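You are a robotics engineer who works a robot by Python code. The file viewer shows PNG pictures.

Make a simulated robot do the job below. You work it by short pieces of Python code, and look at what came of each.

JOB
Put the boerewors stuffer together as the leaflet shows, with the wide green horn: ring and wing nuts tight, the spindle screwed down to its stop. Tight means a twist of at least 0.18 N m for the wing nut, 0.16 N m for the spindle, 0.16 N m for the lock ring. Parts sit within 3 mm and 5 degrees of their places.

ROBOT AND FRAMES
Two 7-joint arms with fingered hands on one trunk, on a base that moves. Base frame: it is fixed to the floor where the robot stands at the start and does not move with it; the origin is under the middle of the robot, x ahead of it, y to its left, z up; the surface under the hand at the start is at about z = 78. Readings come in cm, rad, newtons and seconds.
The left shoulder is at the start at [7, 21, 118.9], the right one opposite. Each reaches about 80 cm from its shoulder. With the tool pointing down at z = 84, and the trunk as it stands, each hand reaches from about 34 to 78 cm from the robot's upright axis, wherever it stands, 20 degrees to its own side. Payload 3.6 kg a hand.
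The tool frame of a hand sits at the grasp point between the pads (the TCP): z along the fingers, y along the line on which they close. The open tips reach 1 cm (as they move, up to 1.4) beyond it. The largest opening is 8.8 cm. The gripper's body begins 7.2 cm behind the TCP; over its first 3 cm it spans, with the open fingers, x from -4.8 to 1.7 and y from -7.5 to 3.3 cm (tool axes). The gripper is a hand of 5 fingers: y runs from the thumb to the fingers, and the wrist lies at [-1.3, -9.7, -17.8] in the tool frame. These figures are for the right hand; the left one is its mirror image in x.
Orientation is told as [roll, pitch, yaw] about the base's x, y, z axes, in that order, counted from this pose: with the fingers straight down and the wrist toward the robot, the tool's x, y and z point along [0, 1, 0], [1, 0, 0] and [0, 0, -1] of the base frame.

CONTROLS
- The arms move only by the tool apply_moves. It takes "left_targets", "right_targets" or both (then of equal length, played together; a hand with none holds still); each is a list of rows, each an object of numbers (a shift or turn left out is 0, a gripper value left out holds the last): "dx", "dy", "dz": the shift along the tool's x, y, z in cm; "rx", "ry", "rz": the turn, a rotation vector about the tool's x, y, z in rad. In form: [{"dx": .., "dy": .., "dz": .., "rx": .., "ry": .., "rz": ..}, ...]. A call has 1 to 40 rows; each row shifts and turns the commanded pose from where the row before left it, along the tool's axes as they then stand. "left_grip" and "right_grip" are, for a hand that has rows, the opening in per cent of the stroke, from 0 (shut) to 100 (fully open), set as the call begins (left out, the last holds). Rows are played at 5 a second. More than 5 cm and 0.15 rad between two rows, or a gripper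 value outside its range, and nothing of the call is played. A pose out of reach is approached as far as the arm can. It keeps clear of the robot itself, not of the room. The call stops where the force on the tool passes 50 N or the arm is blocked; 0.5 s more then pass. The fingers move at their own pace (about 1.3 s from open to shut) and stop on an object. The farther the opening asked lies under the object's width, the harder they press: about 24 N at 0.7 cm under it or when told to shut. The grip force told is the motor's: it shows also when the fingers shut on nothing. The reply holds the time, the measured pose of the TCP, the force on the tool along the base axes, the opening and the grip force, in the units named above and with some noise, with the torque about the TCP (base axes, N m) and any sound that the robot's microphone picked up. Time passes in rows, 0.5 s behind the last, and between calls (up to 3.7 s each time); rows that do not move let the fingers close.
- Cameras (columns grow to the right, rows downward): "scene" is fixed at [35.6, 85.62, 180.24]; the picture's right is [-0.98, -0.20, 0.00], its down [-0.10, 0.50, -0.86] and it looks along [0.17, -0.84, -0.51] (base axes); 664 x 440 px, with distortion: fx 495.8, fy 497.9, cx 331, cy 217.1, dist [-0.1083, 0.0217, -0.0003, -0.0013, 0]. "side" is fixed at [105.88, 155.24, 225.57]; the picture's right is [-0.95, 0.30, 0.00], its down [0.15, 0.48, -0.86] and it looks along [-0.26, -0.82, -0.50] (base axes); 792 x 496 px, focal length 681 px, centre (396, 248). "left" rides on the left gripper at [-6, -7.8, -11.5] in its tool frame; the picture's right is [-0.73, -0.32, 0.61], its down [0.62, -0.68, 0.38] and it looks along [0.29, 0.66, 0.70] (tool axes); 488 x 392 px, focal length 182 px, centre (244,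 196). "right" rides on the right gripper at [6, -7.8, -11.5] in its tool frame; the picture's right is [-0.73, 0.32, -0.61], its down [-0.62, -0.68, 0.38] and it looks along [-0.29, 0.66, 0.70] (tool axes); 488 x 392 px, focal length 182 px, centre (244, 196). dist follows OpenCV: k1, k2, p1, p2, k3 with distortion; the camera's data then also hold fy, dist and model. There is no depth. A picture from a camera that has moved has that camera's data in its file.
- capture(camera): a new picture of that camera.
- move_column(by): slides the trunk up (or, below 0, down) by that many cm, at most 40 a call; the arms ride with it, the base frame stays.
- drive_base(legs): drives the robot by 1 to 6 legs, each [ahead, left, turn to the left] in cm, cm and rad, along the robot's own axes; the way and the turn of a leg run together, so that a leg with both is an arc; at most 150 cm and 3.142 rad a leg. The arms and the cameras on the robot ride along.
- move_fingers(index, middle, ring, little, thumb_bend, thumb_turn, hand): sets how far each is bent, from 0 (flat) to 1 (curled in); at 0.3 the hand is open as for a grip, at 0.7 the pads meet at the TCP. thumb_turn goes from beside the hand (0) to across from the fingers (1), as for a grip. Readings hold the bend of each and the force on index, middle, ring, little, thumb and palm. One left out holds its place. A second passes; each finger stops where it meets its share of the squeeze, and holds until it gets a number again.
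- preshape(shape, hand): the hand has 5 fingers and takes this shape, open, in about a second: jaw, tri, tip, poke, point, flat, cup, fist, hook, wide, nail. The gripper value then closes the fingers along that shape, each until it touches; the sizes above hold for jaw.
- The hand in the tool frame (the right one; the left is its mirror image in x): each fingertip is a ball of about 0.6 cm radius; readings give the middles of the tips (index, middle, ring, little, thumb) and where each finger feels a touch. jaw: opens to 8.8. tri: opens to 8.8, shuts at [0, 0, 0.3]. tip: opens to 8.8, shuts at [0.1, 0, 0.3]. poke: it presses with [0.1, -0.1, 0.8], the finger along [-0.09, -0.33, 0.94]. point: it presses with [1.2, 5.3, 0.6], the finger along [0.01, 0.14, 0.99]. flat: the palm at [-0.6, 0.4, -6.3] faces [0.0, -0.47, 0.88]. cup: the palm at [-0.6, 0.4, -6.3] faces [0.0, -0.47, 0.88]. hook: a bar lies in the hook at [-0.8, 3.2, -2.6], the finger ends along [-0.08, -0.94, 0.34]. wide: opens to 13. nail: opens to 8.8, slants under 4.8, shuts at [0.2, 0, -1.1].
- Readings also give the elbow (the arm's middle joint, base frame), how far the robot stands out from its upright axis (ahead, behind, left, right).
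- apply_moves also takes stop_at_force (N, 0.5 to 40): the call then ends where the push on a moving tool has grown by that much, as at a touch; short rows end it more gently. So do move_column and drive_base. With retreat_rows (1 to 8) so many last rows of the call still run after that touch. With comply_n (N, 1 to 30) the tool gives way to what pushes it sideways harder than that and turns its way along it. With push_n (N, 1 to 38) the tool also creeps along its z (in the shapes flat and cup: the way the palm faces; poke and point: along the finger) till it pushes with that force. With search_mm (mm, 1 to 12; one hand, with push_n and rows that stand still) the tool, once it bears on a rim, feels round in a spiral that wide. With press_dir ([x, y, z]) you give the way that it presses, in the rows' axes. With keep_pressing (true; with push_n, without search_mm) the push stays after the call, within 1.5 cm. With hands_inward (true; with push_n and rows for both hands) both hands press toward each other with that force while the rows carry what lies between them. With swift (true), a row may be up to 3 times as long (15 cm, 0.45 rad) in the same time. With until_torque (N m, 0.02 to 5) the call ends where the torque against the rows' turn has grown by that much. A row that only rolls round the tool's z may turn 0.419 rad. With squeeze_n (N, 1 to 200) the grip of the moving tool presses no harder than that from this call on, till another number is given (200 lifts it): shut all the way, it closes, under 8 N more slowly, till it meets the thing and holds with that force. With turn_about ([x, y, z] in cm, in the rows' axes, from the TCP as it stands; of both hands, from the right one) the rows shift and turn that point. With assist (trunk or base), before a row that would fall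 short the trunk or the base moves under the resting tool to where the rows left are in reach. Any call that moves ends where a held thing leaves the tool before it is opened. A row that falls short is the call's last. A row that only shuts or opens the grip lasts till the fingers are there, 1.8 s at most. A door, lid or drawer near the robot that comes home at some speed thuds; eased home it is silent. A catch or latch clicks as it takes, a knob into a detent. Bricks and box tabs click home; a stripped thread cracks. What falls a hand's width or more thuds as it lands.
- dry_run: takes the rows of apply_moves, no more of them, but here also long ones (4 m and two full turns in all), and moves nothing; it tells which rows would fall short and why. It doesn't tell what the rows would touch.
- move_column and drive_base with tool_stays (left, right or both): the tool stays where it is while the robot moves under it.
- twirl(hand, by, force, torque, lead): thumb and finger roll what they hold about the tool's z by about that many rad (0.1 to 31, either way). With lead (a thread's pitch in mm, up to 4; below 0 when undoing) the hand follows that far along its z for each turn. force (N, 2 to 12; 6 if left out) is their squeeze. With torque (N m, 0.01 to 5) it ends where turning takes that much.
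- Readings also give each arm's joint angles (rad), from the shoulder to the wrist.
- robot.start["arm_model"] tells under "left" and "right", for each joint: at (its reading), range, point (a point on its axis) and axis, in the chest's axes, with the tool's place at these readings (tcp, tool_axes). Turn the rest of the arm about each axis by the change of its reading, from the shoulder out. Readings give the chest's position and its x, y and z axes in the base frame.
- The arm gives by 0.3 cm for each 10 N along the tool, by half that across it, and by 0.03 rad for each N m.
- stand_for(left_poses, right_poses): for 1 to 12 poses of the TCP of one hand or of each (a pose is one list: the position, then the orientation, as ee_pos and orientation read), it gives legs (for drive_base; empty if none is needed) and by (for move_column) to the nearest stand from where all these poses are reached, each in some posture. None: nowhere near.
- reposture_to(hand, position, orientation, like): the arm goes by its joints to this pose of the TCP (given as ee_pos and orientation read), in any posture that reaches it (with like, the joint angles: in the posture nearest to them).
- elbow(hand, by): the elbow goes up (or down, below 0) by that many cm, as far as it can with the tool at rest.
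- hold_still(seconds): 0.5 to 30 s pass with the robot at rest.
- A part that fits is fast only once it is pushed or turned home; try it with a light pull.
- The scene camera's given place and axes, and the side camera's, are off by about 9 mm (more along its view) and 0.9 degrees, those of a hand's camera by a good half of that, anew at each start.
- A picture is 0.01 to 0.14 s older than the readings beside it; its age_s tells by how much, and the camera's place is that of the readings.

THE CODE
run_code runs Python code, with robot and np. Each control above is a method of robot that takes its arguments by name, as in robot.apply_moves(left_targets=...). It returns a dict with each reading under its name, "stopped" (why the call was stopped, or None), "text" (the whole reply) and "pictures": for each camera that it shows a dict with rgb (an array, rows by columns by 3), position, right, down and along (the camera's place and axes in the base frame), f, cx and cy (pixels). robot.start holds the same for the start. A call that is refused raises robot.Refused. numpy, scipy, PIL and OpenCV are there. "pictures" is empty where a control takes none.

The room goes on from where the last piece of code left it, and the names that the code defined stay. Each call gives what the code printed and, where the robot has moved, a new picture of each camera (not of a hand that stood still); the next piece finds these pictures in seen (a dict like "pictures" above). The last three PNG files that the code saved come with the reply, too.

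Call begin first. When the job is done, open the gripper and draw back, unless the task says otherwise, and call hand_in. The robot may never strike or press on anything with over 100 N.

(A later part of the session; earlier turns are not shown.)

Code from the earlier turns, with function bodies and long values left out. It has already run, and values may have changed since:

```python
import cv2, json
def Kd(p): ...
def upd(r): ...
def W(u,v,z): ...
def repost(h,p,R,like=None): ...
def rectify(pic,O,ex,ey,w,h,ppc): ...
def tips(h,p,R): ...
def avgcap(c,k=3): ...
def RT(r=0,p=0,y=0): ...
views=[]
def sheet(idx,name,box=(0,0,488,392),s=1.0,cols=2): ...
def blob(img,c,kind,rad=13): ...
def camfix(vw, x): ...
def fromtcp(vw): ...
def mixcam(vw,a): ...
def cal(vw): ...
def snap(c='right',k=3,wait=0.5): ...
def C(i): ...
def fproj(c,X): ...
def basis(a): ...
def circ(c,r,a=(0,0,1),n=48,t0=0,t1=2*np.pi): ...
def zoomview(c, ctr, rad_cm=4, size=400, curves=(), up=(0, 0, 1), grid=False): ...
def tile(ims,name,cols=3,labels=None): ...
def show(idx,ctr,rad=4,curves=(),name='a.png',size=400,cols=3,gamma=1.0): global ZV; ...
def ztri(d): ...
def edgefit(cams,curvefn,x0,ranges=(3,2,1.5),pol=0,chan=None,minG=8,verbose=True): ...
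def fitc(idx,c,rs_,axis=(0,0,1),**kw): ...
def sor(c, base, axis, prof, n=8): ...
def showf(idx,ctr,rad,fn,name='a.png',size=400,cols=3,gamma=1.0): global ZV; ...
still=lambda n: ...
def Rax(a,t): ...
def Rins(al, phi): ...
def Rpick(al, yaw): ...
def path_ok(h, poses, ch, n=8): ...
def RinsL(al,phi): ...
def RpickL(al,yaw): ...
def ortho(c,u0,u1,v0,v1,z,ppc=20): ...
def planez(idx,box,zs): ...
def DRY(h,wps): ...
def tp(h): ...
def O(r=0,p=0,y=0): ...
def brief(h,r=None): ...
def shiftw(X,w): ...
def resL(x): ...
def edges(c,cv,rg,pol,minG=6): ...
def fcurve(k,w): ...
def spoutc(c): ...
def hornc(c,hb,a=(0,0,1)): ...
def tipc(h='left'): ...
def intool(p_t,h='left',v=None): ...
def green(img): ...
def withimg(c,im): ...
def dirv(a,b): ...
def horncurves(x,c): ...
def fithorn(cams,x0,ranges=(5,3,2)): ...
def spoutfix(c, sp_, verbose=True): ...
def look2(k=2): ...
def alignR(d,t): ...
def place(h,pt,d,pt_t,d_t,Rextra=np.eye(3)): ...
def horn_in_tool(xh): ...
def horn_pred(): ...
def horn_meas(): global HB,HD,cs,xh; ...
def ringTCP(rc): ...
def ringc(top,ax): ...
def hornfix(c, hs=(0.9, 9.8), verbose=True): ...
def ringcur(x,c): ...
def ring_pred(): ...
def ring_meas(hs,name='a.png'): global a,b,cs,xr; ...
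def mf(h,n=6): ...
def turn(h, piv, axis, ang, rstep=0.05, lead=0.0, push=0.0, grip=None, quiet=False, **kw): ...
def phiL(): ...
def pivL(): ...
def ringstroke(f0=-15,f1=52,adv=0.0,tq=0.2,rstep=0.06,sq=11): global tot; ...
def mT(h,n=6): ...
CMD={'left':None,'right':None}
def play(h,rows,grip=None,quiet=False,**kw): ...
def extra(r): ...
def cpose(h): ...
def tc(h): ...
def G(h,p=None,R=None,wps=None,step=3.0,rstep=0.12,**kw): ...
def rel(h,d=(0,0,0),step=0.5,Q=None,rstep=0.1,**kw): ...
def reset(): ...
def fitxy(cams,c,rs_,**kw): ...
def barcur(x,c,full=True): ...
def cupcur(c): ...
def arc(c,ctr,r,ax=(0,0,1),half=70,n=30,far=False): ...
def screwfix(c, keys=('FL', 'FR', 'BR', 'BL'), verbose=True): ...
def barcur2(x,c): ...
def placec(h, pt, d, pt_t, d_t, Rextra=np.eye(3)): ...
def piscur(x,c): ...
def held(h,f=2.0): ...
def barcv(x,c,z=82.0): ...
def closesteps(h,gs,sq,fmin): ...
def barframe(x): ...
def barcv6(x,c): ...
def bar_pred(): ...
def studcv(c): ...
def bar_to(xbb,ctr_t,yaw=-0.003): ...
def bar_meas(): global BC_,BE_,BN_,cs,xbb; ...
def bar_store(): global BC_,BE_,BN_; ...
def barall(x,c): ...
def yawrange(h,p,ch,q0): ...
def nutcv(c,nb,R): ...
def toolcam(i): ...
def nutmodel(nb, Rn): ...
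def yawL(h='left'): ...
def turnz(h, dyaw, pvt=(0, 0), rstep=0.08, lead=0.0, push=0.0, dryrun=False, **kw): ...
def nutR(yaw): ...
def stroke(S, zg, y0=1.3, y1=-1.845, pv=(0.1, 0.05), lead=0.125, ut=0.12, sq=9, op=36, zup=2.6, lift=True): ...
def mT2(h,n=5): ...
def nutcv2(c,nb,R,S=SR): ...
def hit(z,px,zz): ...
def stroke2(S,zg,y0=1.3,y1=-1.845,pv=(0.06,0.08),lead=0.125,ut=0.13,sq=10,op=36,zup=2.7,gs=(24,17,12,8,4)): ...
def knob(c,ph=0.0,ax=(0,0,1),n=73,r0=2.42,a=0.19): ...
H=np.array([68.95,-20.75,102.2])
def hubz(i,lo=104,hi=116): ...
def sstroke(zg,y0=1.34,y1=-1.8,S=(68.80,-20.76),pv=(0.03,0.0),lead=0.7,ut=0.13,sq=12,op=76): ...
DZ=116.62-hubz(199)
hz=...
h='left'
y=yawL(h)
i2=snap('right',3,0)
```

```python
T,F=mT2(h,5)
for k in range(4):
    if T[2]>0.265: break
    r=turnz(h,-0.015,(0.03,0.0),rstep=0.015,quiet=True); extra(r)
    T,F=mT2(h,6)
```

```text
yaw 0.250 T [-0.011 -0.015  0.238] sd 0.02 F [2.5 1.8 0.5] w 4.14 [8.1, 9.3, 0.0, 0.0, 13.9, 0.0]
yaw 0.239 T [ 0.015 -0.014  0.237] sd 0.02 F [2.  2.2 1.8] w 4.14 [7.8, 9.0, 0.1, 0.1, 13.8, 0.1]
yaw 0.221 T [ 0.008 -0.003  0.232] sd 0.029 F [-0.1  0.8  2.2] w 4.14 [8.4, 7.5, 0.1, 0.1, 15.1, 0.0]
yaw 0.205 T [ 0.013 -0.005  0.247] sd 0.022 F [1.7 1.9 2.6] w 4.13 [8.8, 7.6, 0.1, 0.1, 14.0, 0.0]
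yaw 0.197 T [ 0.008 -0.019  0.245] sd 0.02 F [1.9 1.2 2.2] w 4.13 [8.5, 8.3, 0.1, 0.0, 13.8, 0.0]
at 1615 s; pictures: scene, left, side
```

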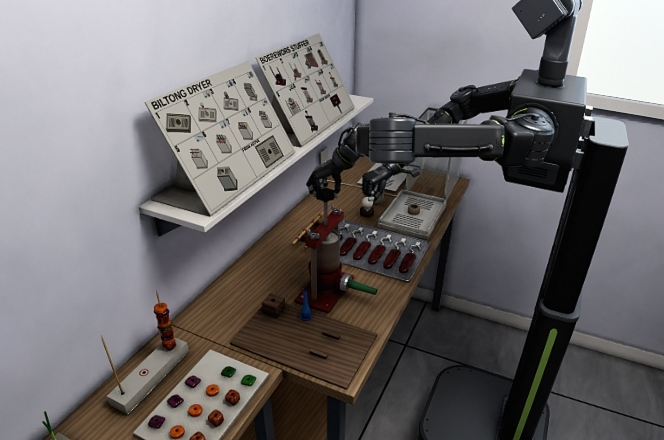

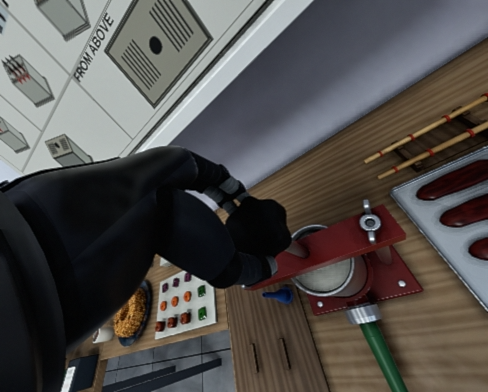

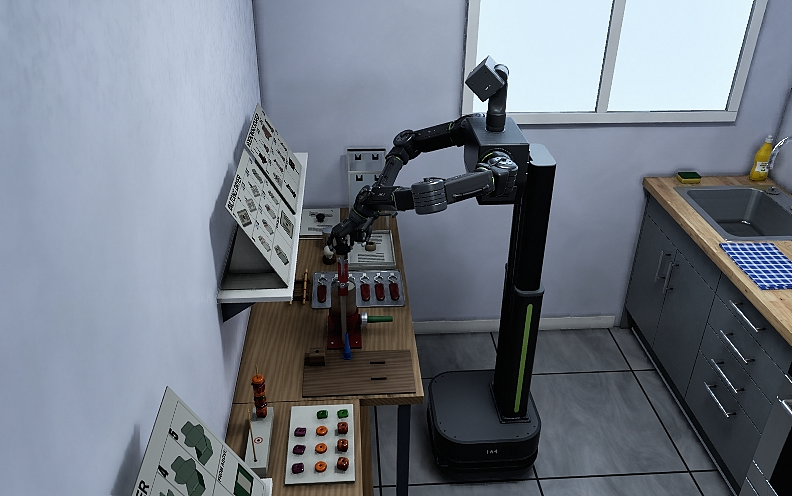

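```python
for k in range(6):
    r=turnz(h,-0.04,(0.03,0.0),rstep=0.02,lead=0.3,quiet=True); extra(r)
    T,F=mT2(h,8)
    if T[2]>0.275: break
i1=snap('left',3,0); i2=snap('right',3,0)
showf([212,i2],H+[0,0,-2],6,lambda c:[],'b.png',600,gamma=0.6)
```

```text
yaw 0.156 T [ 0.005 -0.012  0.279] sd 0.016 F [1.9 1.3 2.5] w 4.08 [8.6, 9.5, 0.0, 0.0, 15.5, 0.0]
at 1620 s; pictures: scene, side, b.png
```

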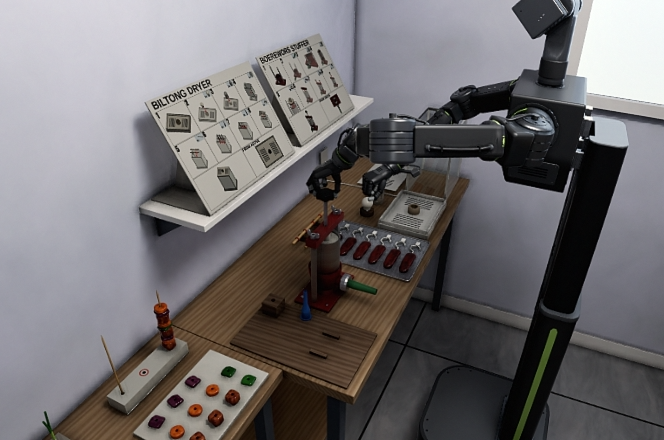

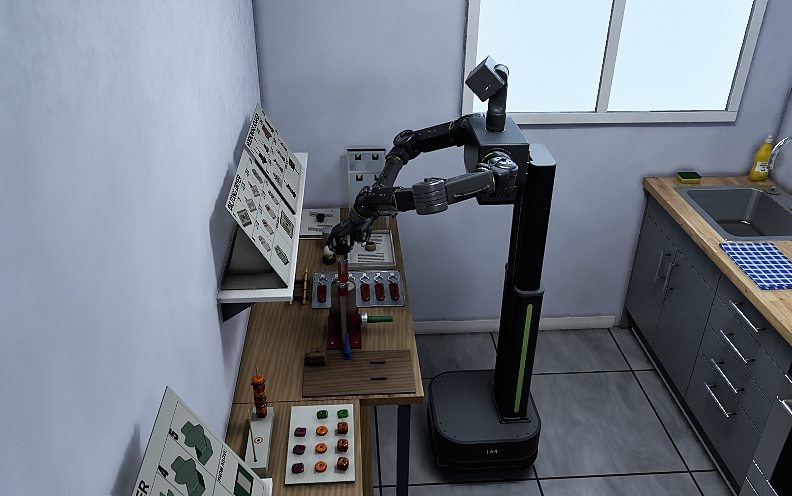

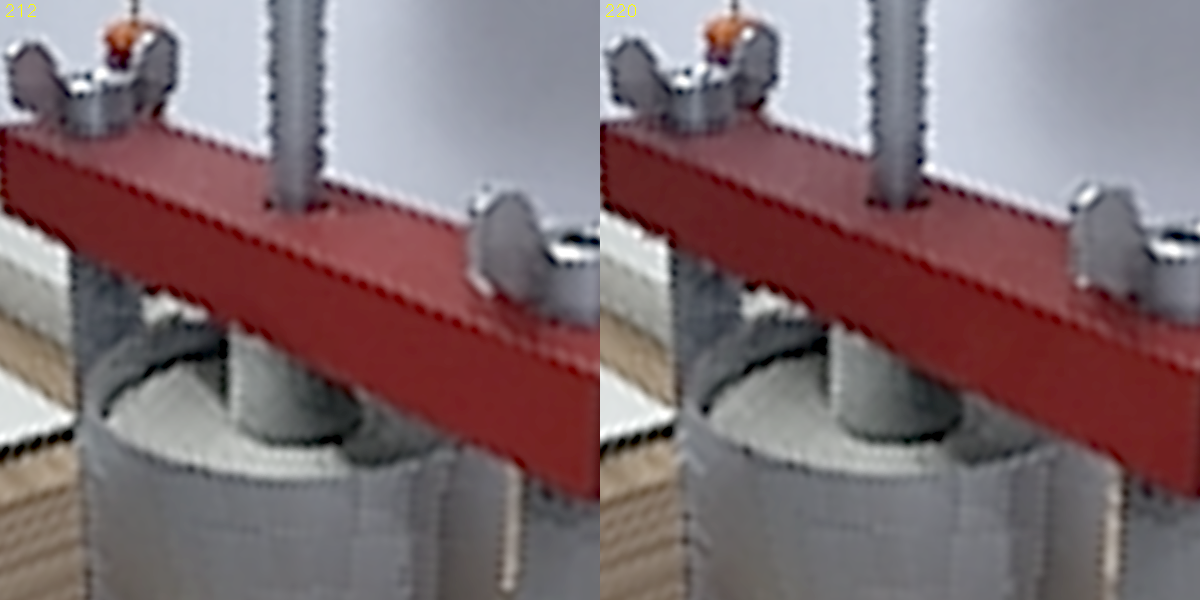

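```python
h='left'
r=turnz(h,0.05,(0.03,0.0),rstep=0.025,quiet=True); mT2(h,3)
play(h,still(3),grip=52,quiet=True)
play(h,still(4),grip=80)
r=rel(h,(0,0,5),step=1.0,stop_at_force=4)
wps=[((62,-20,119),O(0,0,0.0)),((60,-18,120),O(0,-0.5,-0.45))]
r=DRY('left',wps)
if 'every row' in r['text']: G('left',wps=wps,step=2,rstep=0.1)
i1=snap('left',4,0.5); i2=snap('right',4,0)
tile([cv2.resize(views[i]['rgb'].astype('u1'),None,fx=1.6,fy=1.6,interpolation=cv2.INTER_CUBIC) for i in (i1,i2)],'a.png',2)
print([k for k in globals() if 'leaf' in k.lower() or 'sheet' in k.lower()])
import glob; print(glob.glob('*.png'))
```

```text
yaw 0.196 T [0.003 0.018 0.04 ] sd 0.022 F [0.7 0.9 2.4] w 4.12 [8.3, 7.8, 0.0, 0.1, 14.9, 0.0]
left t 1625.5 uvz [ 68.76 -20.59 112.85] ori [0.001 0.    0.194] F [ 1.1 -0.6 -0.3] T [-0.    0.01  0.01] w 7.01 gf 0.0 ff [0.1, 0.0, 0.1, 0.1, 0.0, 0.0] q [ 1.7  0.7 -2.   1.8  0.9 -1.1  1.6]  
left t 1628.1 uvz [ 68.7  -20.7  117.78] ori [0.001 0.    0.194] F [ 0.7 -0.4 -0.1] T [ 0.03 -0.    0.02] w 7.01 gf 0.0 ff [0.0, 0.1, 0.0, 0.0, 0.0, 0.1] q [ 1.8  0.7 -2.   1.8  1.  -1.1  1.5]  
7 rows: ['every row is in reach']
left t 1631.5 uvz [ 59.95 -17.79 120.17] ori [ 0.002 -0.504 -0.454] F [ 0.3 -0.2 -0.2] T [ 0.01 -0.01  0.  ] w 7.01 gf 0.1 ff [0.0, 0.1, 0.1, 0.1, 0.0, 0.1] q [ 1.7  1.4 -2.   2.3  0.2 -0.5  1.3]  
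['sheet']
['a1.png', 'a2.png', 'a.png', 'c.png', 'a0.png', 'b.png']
at 1632 s; pictures: scene, left, side, a.png
```

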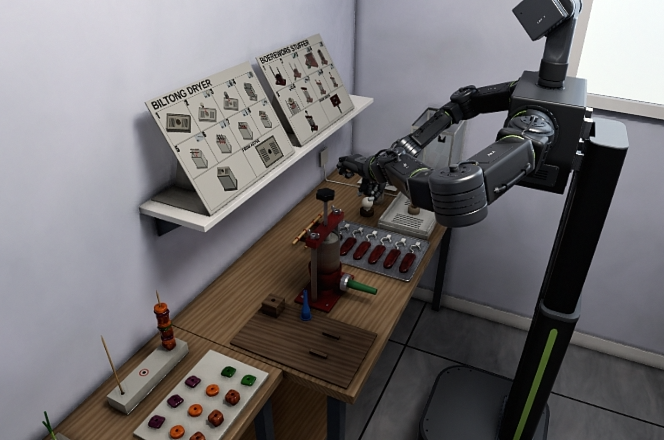

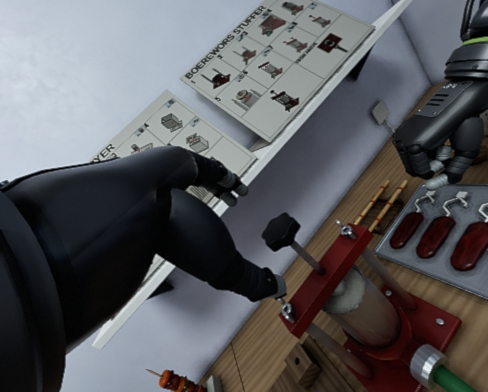

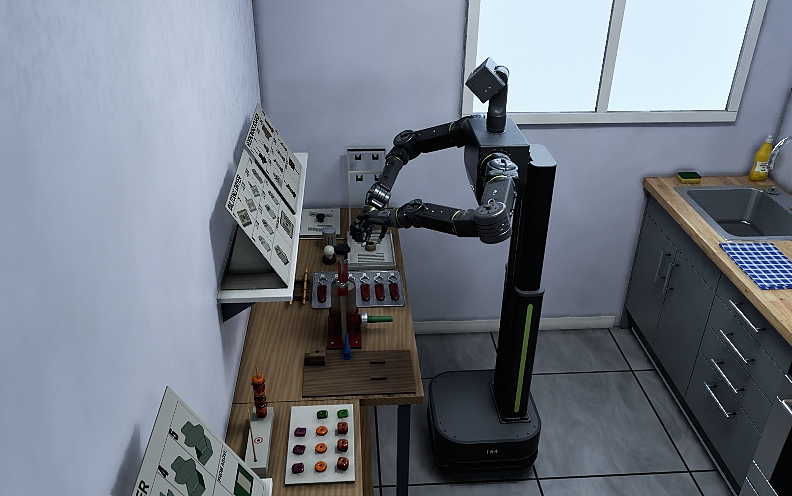

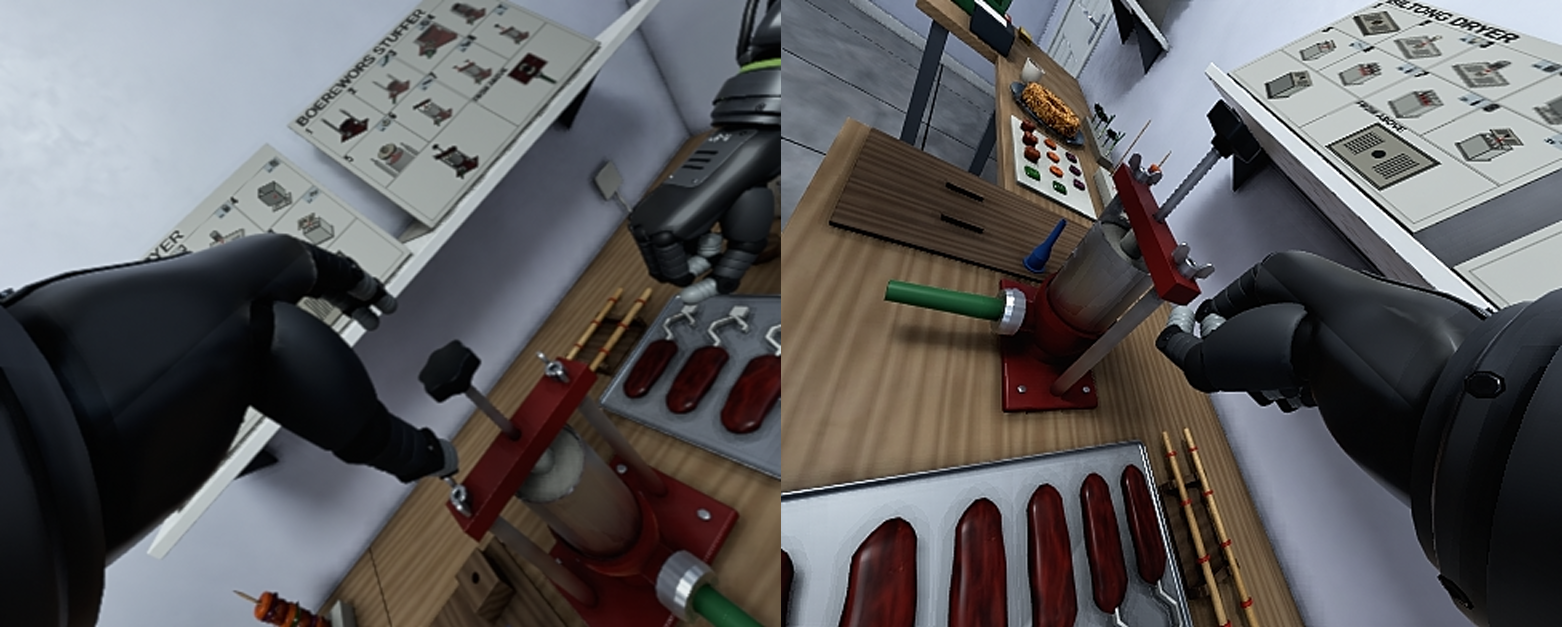

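```python
c=C(i1); 
def raydir(c,px):
    K_,d_=Kd(c); u_=cv2.undistortPoints(np.array([[px]],float),K_,np.array(d_,float))[0,0]; v_=c['along']+u_[0]*c['right']+u_[1]*c['down']; return v_/np.linalg.norm(v_)
d=raydir(c,(285,101)); t=(89.0-c['position'][0])/d[0]; Lp=c['position']+t*d; print(Lp)
cand=[]
for i in range(len(views)):
    try:
        cc=C(i); z=(Lp-cc['position'])@cc['along']
        if z<=3: continue
        q=fproj(cc,Lp)[0]
        if 30<q[0]<458 and 30<q[1]<362: cand.append((round(np.linalg.norm(Lp-cc['position']),1),i,q.round()))
    except Exception as e: pass
cand.sort(key=lambda x:x[0]); print(cand[:8])
idx=[x[1] for x in cand[:2]]
showf(idx,Lp+[2,-5,4],16,lambda c:[],'a.png',800,gamma=0.8)
showf([i2,i1],(66,-20.7,95),19,lambda c:[],'b.png',700,gamma=0.7)
```

```text
[ 89.    -48.353 121.721]
[(np.float64(39.9), 175, array([457., 169.])), (np.float64(39.9), 179, array([457., 169.])), (np.float64(39.9), 181, array([457., 170.])), (np.float64(39.9), 183, array([457., 169.])), (np.float64(39.9), 185, array([458., 170.])), (np.float64(39.9), 187, array([457., 170.])), (np.float64(39.9), 189, array([457., 170.])), (np.float64(40.0), 73, array([444., 138.]))]
at 1632 s; pictures: a.png, b.png
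```

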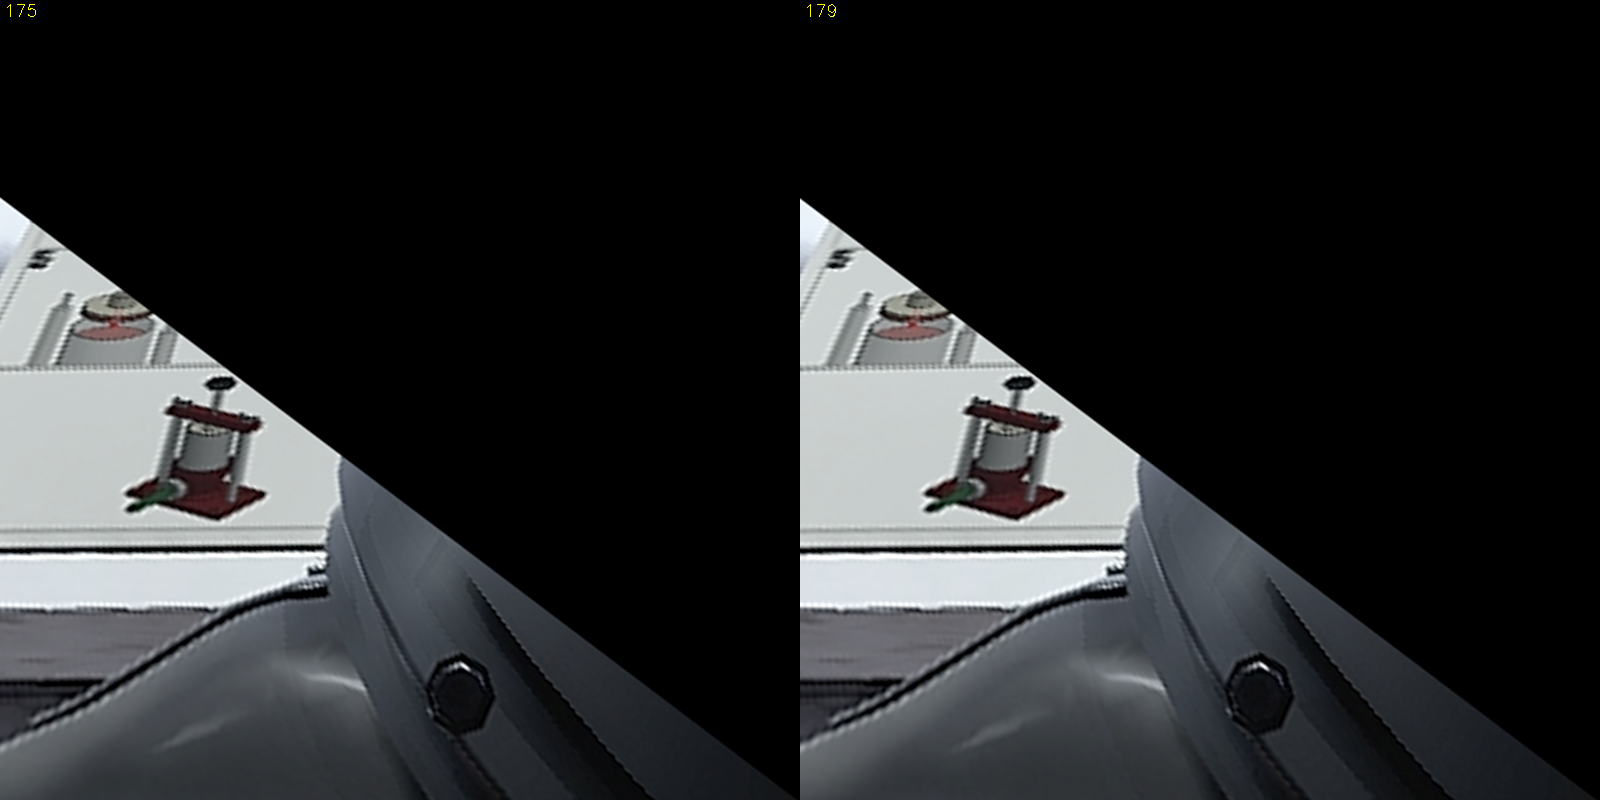

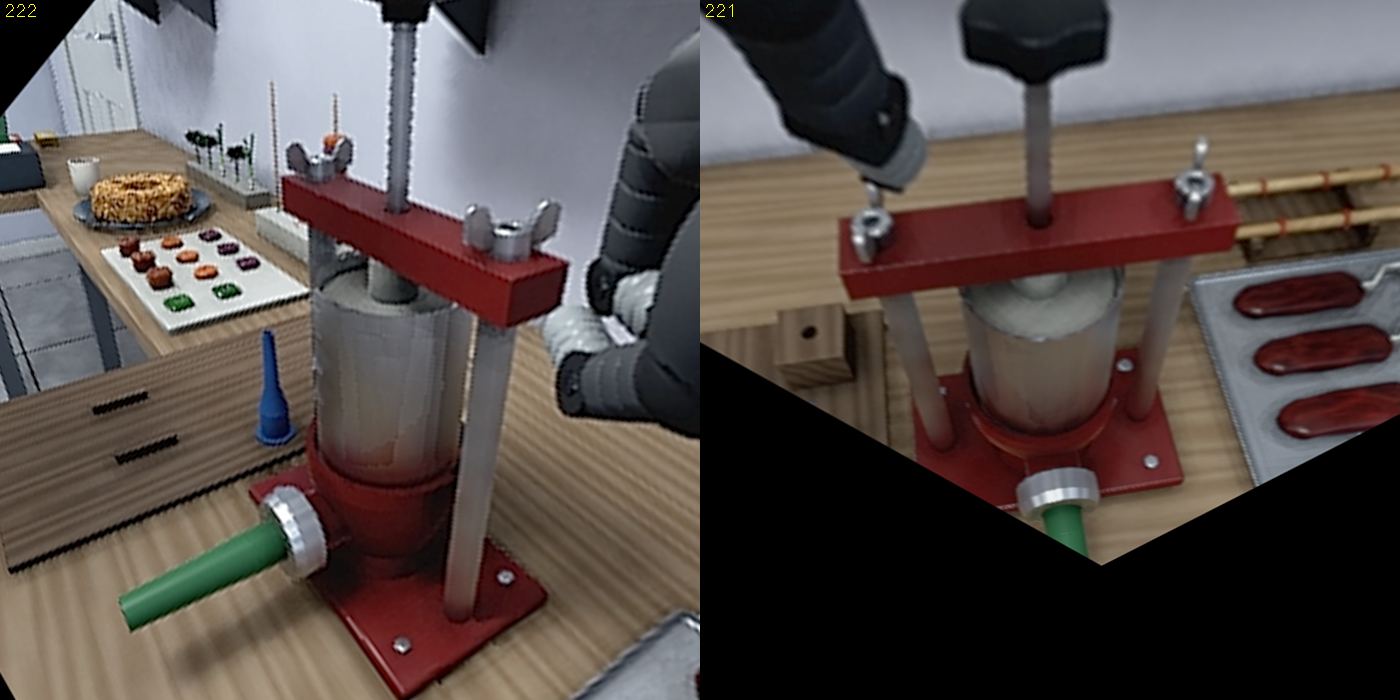

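```python
ims=[]
for i,tl in ((175,0.45),(221,0.45)):
    up=np.array([np.sin(tl),0,np.cos(tl)])
    Lc=np.array([89.5,-47.5,121.0]) if i==221 else np.array([89.0,-47.3,120.5])
    im=rectify(C(i),Lc+11*up+np.array([0,10,0]),np.array([0,-1.,0]),-up,20,18,40)
    ims.append(im)
tile(ims,'a.png',2)
```

```text
at 1632 s; pictures: a.png
```

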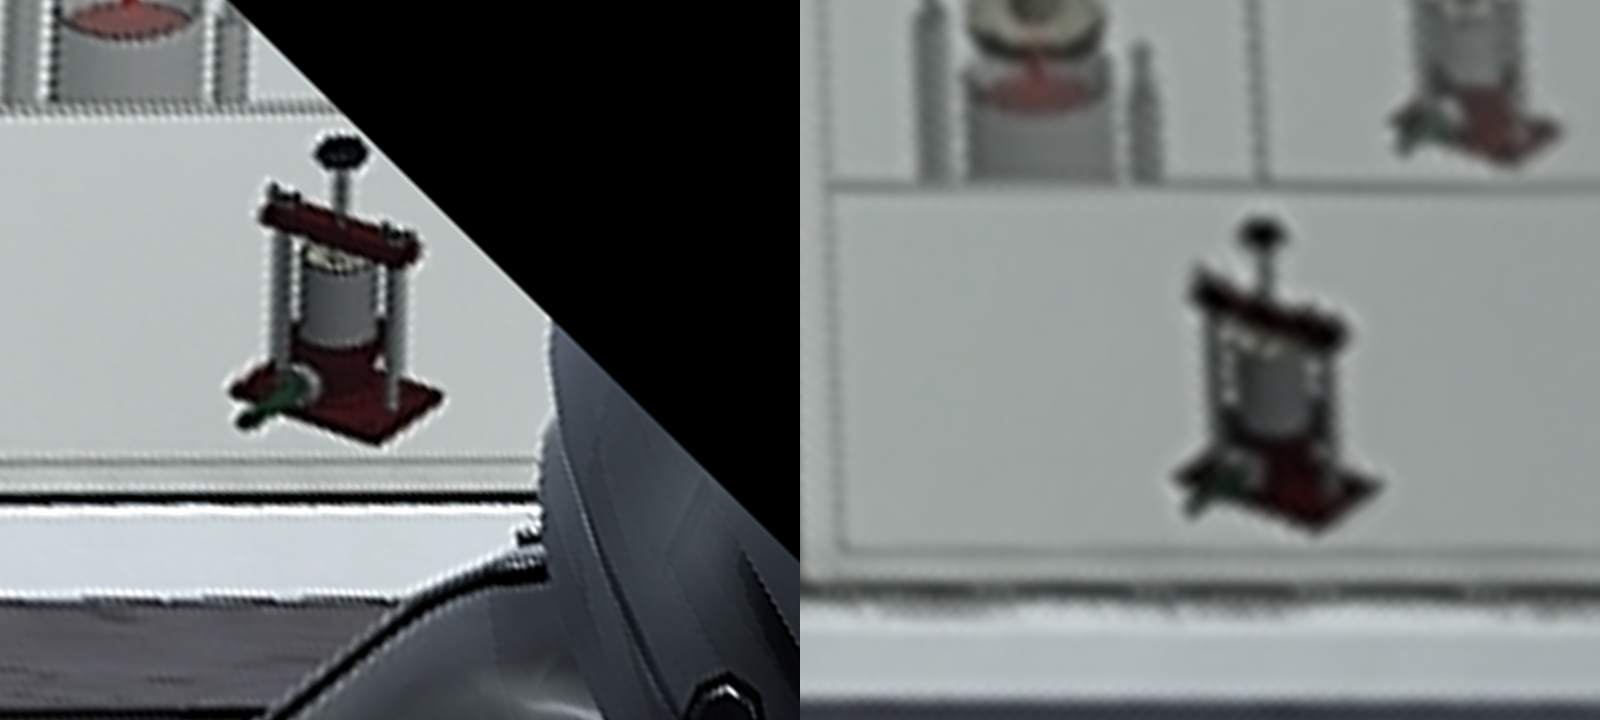

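```python
reset()
wl=[((57,-8,118),O(0,-0.4,-0.45)),((54,-4,114),O(0,-0.4,-0.5))]
wr=[((57,-45,106),O(0,-0.3,0.9)),((53,-52,109),O(0,-0.3,0.8))]
for h,w in (('right',wr),('left',wl)):
    r=DRY(h,w)
    if 'every row' in r['text']: G(h,wps=w,step=2,rstep=0.1)
upd(robot.preshape(shape='jaw',hand='right')); upd(robot.preshape(shape='jaw',hand='left'))
play('right',still(3),grip=100); play('left',still(3),grip=100)
i1=snap('left',4,1.0); i2=snap('right',4,0)
showf([i2,i1],(66,-19,96),23,lambda c:[],'b.png',700,gamma=0.7)
s0=robot.start['pictures']['scene']['rgb']; s1=robot.capture(camera='scene')['pictures']['scene']['rgb']
tile([cv2.resize(x[130:440,80:500],None,fx=1.8,fy=1.8,interpolation=cv2.INTER_CUBIC) for x in (s0,s1)],'a.png',2)
```

```text
4 rows: ['every row is in reach']
right t 1634.7 uvz [ 53.03 -52.04 108.95] ori [-0.006 -0.302  0.8  ] F [-1.  -0.4 -0.4] T [0.03 0.01 0.02] w 0.0 gf 0.1 ff [0.0, 0.0, 0.0, 0.1, 0.1, 0.1] q [ 1.   1.2 -1.6  2.3  0.4 -0.5  0.8]  
5 rows: ['every row is in reach']
left t 1637.2 uvz [ 53.93  -3.91 114.1 ] ori [-0.001 -0.395 -0.497] F [-0.3  0.5  0.6] T [-0.02 -0.01 -0.04] w 7.01 gf 0.0 ff [0.1, 0.0, 0.0, 0.0, 0.0, 0.0] q [ 1.6  1.8 -1.9  2.2  1.7 -0.2 -0.4]  
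right t 1640.1 uvz [ 53.05 -51.97 108.89] ori [-0.006 -0.302  0.8  ] F [0.8 0.2 0. ] T [ 0.    0.04 -0.02] w 8.04 gf 0.1 ff [0.0, 0.0, 0.0, 0.0, 0.0, 0.0] q [ 1.1  1.2 -1.6  2.3  0.5 -0.5  0.8]  
left t 1640.9 uvz [ 53.93  -3.92 114.1 ] ori [-0.001 -0.395 -0.497] F [ 0.2 -0.3 -0.1] T [0.01 0.   0.03] w 8.28 gf 0.0 ff [0.0, 0.1, 0.0, 0.0, 0.0, 0.0] q [ 1.6  1.8 -1.9  2.2  1.7 -0.2 -0.4]
at 1645 s; pictures: scene, right, left, side, b.png, a.png
```

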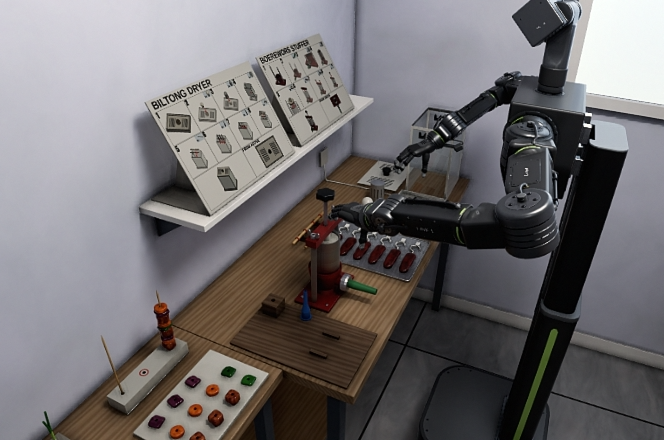

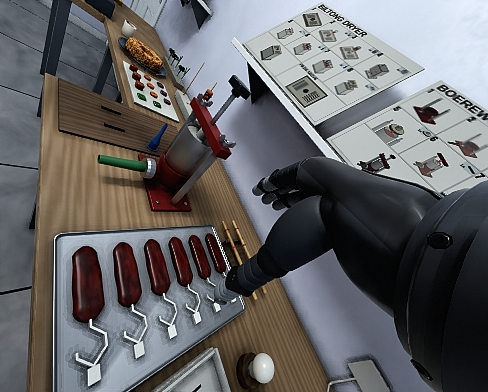

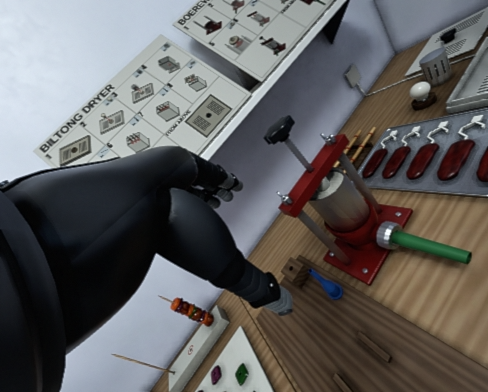

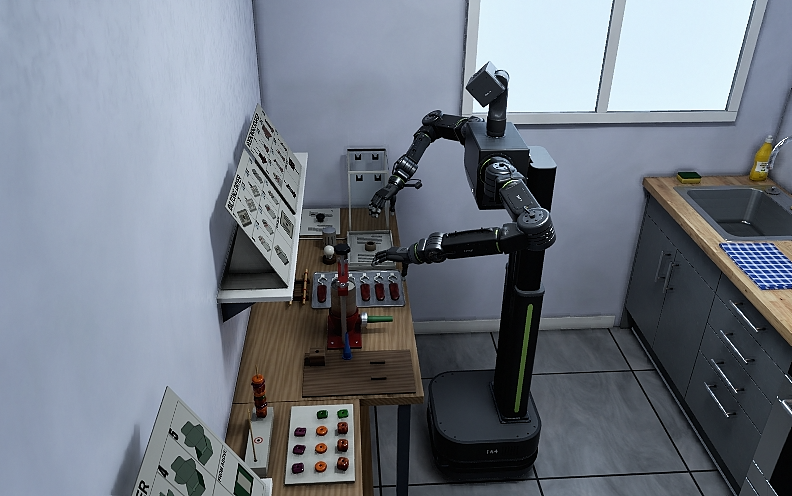

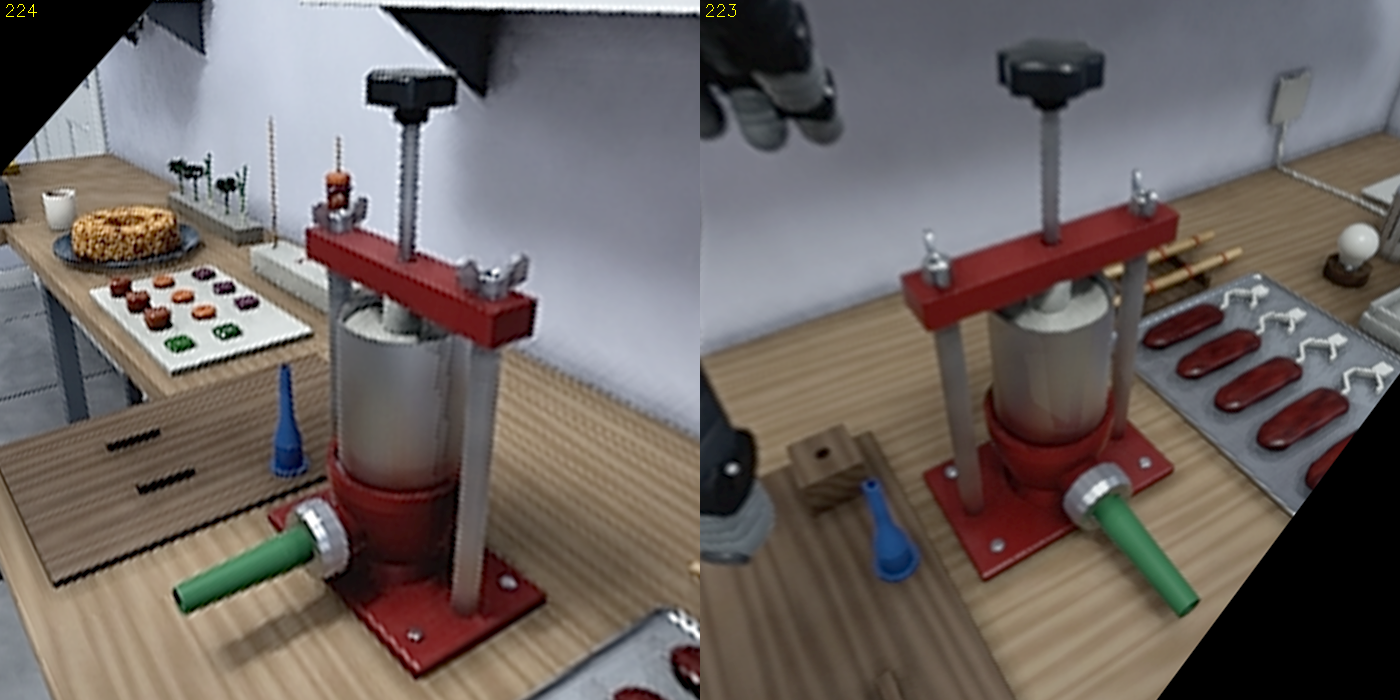

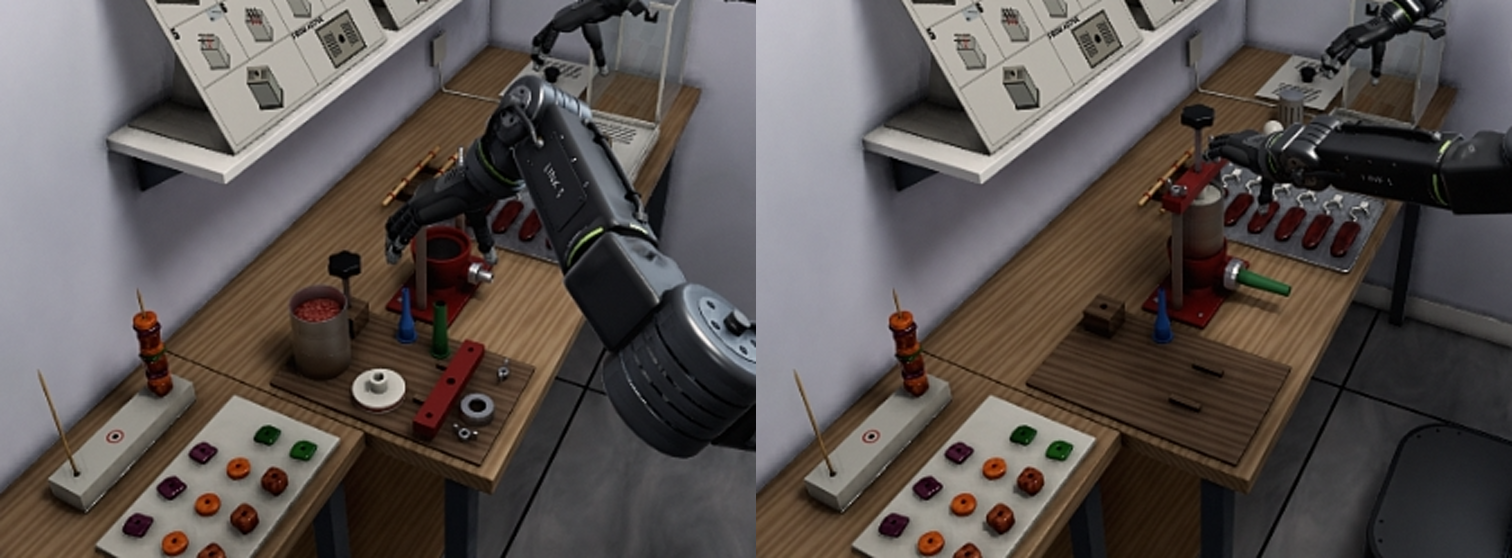

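Request:
hand_in()

```text
Handed in.
```

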